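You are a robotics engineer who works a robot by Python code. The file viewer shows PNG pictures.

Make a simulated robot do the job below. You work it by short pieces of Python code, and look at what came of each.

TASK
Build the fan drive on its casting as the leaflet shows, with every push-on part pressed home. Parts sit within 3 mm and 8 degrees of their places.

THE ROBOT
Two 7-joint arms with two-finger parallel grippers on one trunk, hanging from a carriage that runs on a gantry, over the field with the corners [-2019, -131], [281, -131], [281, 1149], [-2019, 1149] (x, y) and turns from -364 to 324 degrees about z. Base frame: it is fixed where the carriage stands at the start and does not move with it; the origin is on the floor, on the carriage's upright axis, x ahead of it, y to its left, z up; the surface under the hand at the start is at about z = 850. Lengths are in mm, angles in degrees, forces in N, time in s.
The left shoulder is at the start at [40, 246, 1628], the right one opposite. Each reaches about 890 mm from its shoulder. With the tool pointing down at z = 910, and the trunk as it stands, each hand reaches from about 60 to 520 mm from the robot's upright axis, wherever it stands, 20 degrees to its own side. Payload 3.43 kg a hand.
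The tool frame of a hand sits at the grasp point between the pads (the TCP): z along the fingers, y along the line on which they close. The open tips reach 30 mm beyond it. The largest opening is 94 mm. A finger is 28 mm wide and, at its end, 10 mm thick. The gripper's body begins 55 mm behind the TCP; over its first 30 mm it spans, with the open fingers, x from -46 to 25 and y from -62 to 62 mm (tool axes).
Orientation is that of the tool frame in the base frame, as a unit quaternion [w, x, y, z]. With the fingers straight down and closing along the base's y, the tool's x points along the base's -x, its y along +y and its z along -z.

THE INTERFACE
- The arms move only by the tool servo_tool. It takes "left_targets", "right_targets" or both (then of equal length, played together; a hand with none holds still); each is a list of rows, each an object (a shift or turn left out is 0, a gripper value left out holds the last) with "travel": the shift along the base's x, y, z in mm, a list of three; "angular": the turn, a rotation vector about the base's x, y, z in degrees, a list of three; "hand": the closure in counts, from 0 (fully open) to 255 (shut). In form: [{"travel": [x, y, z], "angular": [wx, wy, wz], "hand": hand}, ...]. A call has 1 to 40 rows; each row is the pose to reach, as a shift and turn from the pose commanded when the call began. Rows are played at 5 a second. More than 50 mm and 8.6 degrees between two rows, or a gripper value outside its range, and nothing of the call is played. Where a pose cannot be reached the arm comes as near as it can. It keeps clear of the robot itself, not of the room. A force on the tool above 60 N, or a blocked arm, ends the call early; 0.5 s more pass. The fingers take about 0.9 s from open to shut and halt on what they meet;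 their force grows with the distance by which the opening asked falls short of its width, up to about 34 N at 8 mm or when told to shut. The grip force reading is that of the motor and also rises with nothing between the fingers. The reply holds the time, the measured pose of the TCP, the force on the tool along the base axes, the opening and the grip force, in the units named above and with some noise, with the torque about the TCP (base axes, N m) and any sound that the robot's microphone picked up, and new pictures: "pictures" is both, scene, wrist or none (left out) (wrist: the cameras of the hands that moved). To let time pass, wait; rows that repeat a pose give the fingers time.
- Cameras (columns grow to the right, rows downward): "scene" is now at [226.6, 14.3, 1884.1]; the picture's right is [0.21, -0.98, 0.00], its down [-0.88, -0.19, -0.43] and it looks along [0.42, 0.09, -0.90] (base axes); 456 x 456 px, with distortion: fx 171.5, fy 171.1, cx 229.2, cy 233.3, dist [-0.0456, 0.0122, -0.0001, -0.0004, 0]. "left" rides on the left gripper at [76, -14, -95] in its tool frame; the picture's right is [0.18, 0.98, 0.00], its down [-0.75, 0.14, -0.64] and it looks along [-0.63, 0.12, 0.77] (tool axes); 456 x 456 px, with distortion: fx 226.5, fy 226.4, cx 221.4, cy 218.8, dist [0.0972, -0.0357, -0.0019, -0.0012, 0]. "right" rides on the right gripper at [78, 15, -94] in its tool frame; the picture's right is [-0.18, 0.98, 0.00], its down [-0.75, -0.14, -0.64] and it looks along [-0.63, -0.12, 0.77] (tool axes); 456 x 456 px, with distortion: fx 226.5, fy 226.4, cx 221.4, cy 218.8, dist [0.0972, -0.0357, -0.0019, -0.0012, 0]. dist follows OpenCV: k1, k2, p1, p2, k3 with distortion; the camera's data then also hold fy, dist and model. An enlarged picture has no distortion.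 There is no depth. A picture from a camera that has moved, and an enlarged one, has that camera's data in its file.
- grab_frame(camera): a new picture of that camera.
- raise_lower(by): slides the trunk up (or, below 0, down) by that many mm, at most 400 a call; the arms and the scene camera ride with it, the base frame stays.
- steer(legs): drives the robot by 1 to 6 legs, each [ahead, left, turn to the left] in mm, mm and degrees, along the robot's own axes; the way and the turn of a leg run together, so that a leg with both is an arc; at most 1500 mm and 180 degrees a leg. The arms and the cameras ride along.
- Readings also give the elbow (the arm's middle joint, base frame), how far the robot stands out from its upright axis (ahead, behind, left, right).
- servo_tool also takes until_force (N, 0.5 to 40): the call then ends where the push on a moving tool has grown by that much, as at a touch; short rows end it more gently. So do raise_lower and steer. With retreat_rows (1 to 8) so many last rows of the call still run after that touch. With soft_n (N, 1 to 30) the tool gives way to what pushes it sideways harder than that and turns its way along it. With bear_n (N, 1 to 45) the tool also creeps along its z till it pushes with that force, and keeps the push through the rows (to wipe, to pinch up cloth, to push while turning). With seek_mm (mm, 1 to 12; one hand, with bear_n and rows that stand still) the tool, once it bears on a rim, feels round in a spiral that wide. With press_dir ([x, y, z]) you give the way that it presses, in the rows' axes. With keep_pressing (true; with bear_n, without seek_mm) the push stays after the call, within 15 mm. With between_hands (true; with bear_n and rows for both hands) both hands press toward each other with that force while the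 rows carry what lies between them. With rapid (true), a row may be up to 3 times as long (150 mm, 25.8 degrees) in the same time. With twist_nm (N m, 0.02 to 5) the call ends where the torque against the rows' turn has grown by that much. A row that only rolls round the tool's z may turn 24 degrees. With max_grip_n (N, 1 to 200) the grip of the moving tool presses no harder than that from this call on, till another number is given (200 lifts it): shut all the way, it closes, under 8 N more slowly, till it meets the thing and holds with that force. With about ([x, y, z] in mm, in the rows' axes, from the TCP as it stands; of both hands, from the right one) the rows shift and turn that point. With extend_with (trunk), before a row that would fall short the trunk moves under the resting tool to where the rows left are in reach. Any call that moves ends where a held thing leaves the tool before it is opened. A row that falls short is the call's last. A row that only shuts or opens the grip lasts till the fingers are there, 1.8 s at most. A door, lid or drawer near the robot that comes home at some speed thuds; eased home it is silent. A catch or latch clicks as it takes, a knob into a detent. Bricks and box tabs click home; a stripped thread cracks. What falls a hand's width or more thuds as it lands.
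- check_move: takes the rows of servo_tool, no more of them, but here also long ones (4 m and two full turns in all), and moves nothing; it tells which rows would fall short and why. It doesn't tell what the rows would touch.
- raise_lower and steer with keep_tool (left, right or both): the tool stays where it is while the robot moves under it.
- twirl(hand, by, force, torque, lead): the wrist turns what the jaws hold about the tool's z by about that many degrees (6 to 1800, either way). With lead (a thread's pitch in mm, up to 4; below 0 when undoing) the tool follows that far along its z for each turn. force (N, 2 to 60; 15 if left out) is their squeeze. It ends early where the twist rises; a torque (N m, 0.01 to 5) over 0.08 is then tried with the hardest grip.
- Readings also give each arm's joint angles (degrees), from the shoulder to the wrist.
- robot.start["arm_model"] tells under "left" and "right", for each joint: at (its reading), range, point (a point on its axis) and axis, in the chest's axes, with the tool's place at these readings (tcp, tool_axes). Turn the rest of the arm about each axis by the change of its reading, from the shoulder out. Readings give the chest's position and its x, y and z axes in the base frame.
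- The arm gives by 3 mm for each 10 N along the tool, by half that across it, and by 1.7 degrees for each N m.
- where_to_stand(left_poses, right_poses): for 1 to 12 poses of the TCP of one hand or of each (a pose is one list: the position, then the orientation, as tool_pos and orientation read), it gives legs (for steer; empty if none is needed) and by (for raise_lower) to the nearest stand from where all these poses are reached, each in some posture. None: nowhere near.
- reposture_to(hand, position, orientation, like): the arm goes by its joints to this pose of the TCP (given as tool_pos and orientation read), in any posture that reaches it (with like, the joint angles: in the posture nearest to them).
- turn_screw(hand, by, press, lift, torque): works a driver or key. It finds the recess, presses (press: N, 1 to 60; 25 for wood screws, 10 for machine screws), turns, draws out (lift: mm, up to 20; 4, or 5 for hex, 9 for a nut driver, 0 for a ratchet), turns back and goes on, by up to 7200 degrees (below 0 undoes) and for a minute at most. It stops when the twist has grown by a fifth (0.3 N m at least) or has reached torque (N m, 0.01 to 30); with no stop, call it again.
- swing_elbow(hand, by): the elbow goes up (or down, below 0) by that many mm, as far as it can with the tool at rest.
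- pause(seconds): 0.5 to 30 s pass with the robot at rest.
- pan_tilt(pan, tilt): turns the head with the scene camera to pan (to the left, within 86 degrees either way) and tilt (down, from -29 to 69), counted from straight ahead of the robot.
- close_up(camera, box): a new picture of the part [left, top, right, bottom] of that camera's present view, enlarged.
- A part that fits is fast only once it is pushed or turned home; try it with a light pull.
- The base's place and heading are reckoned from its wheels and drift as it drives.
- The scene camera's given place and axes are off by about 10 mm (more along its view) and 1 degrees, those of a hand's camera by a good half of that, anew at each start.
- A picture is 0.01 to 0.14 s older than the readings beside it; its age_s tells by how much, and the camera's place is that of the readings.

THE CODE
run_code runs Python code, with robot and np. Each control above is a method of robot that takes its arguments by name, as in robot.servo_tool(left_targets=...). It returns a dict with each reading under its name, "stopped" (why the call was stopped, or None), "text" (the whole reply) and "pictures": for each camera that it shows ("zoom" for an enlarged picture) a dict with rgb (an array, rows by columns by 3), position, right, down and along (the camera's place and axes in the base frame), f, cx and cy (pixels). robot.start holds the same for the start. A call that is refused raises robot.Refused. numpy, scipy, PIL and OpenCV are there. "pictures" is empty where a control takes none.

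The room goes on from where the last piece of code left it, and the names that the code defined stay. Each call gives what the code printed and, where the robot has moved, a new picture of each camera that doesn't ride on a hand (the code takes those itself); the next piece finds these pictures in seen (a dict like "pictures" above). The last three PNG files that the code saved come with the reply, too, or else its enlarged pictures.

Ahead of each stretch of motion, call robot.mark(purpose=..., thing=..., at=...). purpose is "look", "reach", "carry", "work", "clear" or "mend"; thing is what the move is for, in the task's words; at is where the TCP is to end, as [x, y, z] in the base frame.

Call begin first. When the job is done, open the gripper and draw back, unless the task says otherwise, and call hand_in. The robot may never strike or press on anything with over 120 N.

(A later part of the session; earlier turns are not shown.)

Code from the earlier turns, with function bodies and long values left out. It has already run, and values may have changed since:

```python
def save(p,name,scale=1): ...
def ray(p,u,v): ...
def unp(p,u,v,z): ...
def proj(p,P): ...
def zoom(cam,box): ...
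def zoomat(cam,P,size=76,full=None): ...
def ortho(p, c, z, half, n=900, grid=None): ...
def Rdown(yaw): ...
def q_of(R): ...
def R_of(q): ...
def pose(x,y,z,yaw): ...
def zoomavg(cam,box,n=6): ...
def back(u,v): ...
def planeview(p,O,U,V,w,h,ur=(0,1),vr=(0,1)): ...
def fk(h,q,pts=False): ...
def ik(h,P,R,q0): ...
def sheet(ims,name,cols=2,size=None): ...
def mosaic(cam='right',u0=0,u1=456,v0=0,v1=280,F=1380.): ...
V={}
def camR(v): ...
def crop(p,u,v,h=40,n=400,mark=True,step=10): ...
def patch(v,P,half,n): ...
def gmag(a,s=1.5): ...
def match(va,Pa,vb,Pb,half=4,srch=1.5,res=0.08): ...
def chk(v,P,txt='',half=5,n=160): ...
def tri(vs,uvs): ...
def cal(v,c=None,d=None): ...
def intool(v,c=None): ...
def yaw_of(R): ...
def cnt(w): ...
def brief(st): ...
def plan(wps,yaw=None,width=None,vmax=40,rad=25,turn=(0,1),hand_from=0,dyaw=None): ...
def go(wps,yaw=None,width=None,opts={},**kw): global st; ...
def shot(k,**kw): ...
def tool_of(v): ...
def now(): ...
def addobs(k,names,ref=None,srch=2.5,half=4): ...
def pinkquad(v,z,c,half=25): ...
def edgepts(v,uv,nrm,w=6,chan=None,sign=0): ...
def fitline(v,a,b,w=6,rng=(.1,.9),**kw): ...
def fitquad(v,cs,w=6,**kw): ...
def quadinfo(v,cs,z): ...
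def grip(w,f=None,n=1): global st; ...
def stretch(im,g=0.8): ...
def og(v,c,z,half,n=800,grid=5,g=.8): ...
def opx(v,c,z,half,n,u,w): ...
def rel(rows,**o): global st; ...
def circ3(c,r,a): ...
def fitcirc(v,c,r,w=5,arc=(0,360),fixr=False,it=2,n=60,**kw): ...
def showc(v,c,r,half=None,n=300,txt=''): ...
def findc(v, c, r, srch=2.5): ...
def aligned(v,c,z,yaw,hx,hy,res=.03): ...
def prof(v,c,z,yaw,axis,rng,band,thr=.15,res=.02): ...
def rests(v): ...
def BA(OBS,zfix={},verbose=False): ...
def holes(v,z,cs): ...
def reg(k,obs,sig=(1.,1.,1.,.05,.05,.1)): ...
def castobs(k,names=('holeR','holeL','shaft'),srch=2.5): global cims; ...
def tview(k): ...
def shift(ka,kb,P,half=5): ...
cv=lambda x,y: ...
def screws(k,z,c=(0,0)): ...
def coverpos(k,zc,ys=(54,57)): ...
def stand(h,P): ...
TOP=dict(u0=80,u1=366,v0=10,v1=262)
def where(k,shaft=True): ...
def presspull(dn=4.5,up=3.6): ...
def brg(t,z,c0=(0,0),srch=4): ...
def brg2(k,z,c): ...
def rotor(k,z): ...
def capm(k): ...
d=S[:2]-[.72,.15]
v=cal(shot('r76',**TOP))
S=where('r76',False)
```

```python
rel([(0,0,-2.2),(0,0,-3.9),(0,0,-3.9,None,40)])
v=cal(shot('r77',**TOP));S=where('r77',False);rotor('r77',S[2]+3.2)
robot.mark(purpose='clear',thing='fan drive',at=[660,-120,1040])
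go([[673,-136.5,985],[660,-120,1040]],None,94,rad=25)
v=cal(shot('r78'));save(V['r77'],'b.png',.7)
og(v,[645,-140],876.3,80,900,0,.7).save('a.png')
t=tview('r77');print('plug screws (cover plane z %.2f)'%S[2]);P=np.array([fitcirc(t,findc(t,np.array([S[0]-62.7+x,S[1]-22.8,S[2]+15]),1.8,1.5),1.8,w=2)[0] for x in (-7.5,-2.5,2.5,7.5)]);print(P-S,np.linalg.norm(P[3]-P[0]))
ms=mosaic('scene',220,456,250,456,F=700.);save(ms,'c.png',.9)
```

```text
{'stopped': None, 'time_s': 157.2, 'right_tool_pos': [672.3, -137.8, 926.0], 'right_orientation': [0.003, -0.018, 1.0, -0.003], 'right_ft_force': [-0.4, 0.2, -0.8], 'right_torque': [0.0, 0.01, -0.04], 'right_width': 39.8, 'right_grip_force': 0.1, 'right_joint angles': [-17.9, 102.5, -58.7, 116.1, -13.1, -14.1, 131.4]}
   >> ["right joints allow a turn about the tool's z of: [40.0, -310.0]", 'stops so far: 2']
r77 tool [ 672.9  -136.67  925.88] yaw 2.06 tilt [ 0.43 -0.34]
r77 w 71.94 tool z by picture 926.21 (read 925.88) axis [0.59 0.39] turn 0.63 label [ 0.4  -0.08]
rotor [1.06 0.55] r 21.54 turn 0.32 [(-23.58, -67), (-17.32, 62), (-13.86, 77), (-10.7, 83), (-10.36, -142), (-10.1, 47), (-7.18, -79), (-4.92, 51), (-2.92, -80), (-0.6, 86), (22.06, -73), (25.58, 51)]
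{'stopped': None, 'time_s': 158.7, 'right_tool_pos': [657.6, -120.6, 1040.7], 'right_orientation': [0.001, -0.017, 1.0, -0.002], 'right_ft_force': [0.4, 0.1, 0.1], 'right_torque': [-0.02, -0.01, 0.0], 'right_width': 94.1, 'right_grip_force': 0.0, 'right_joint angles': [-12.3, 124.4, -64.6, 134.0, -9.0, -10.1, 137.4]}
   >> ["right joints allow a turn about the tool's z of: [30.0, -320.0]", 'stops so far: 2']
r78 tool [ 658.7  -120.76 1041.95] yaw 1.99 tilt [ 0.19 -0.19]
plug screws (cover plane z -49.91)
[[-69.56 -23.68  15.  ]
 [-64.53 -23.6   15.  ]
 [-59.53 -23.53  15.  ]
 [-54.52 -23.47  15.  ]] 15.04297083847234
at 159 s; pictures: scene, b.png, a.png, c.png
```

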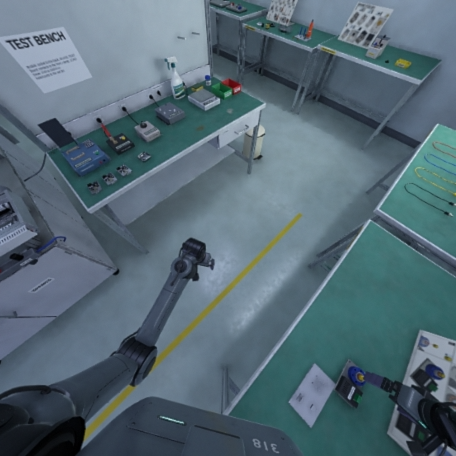

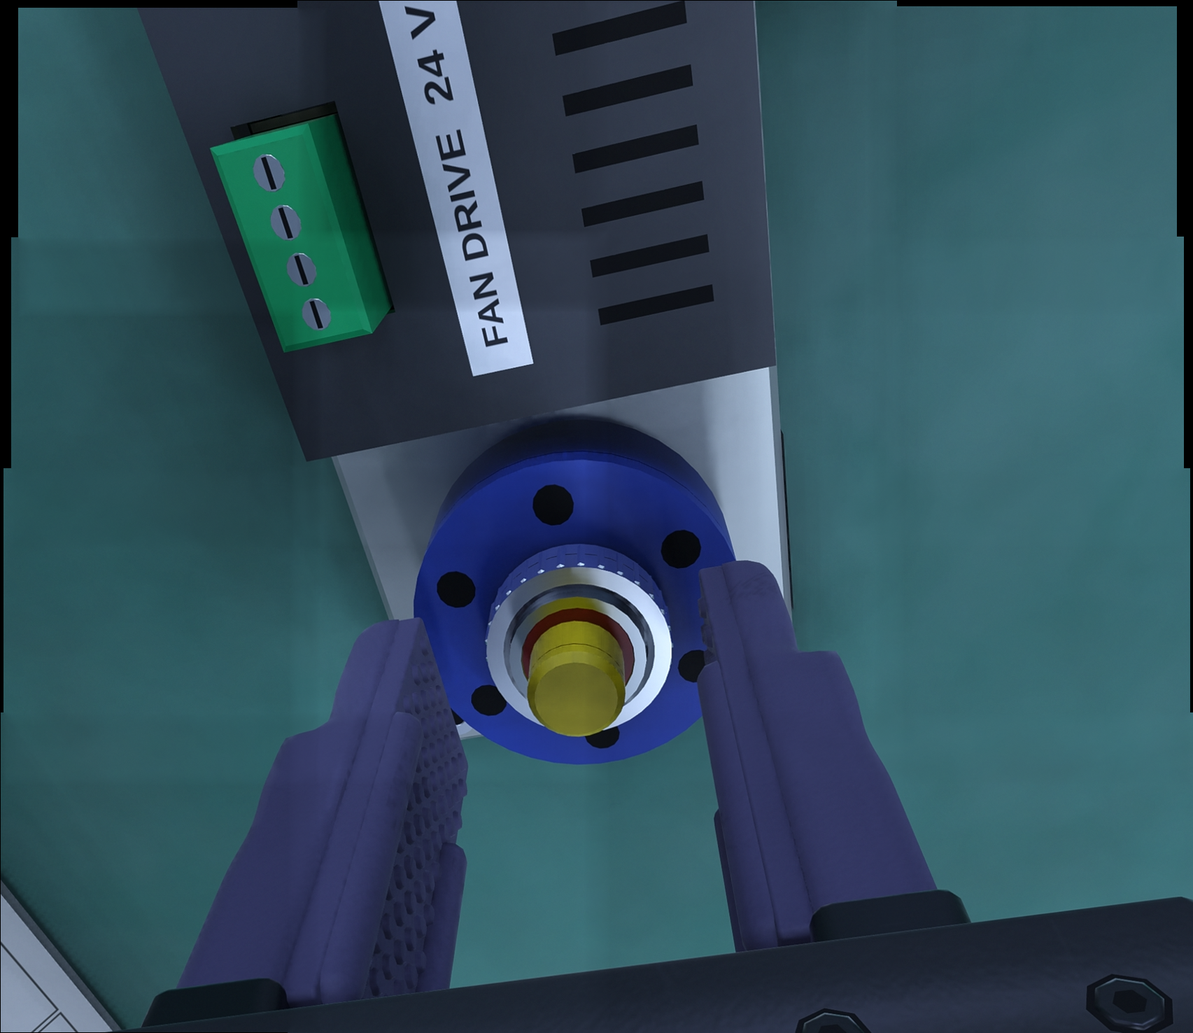

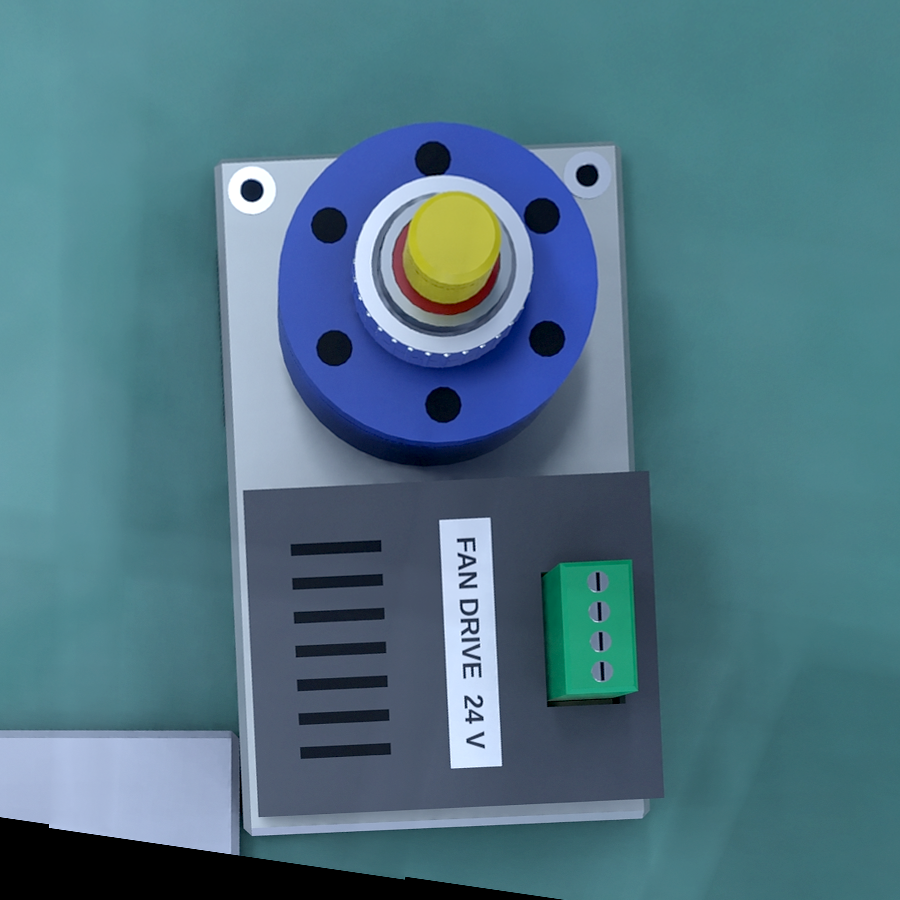

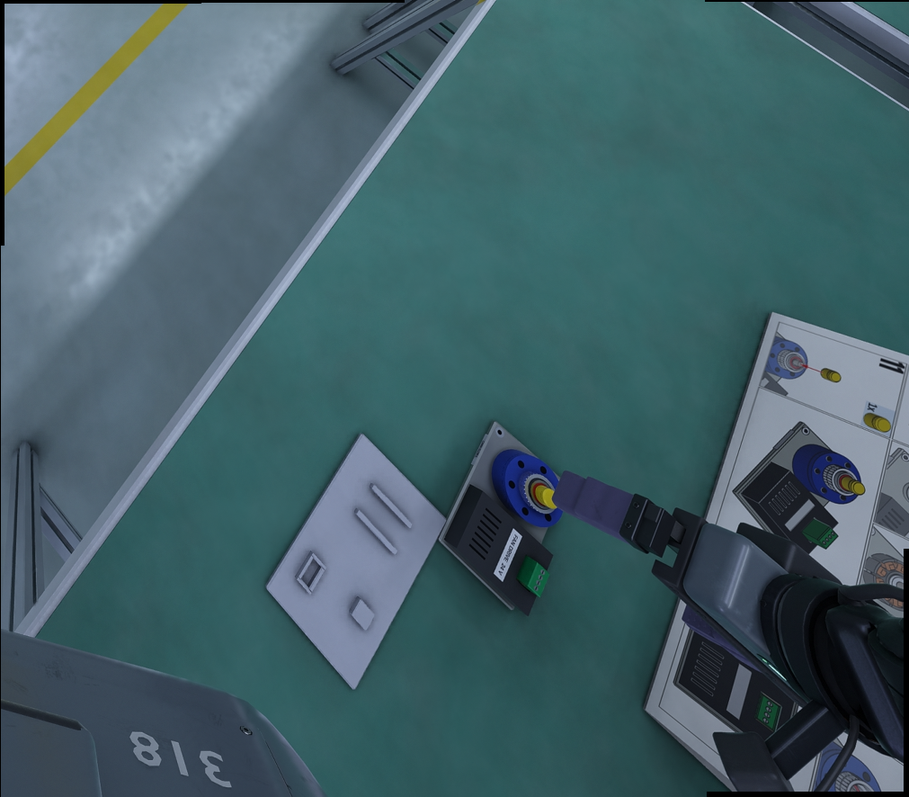

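Request:
hand_in()

```text
Handed in.
```

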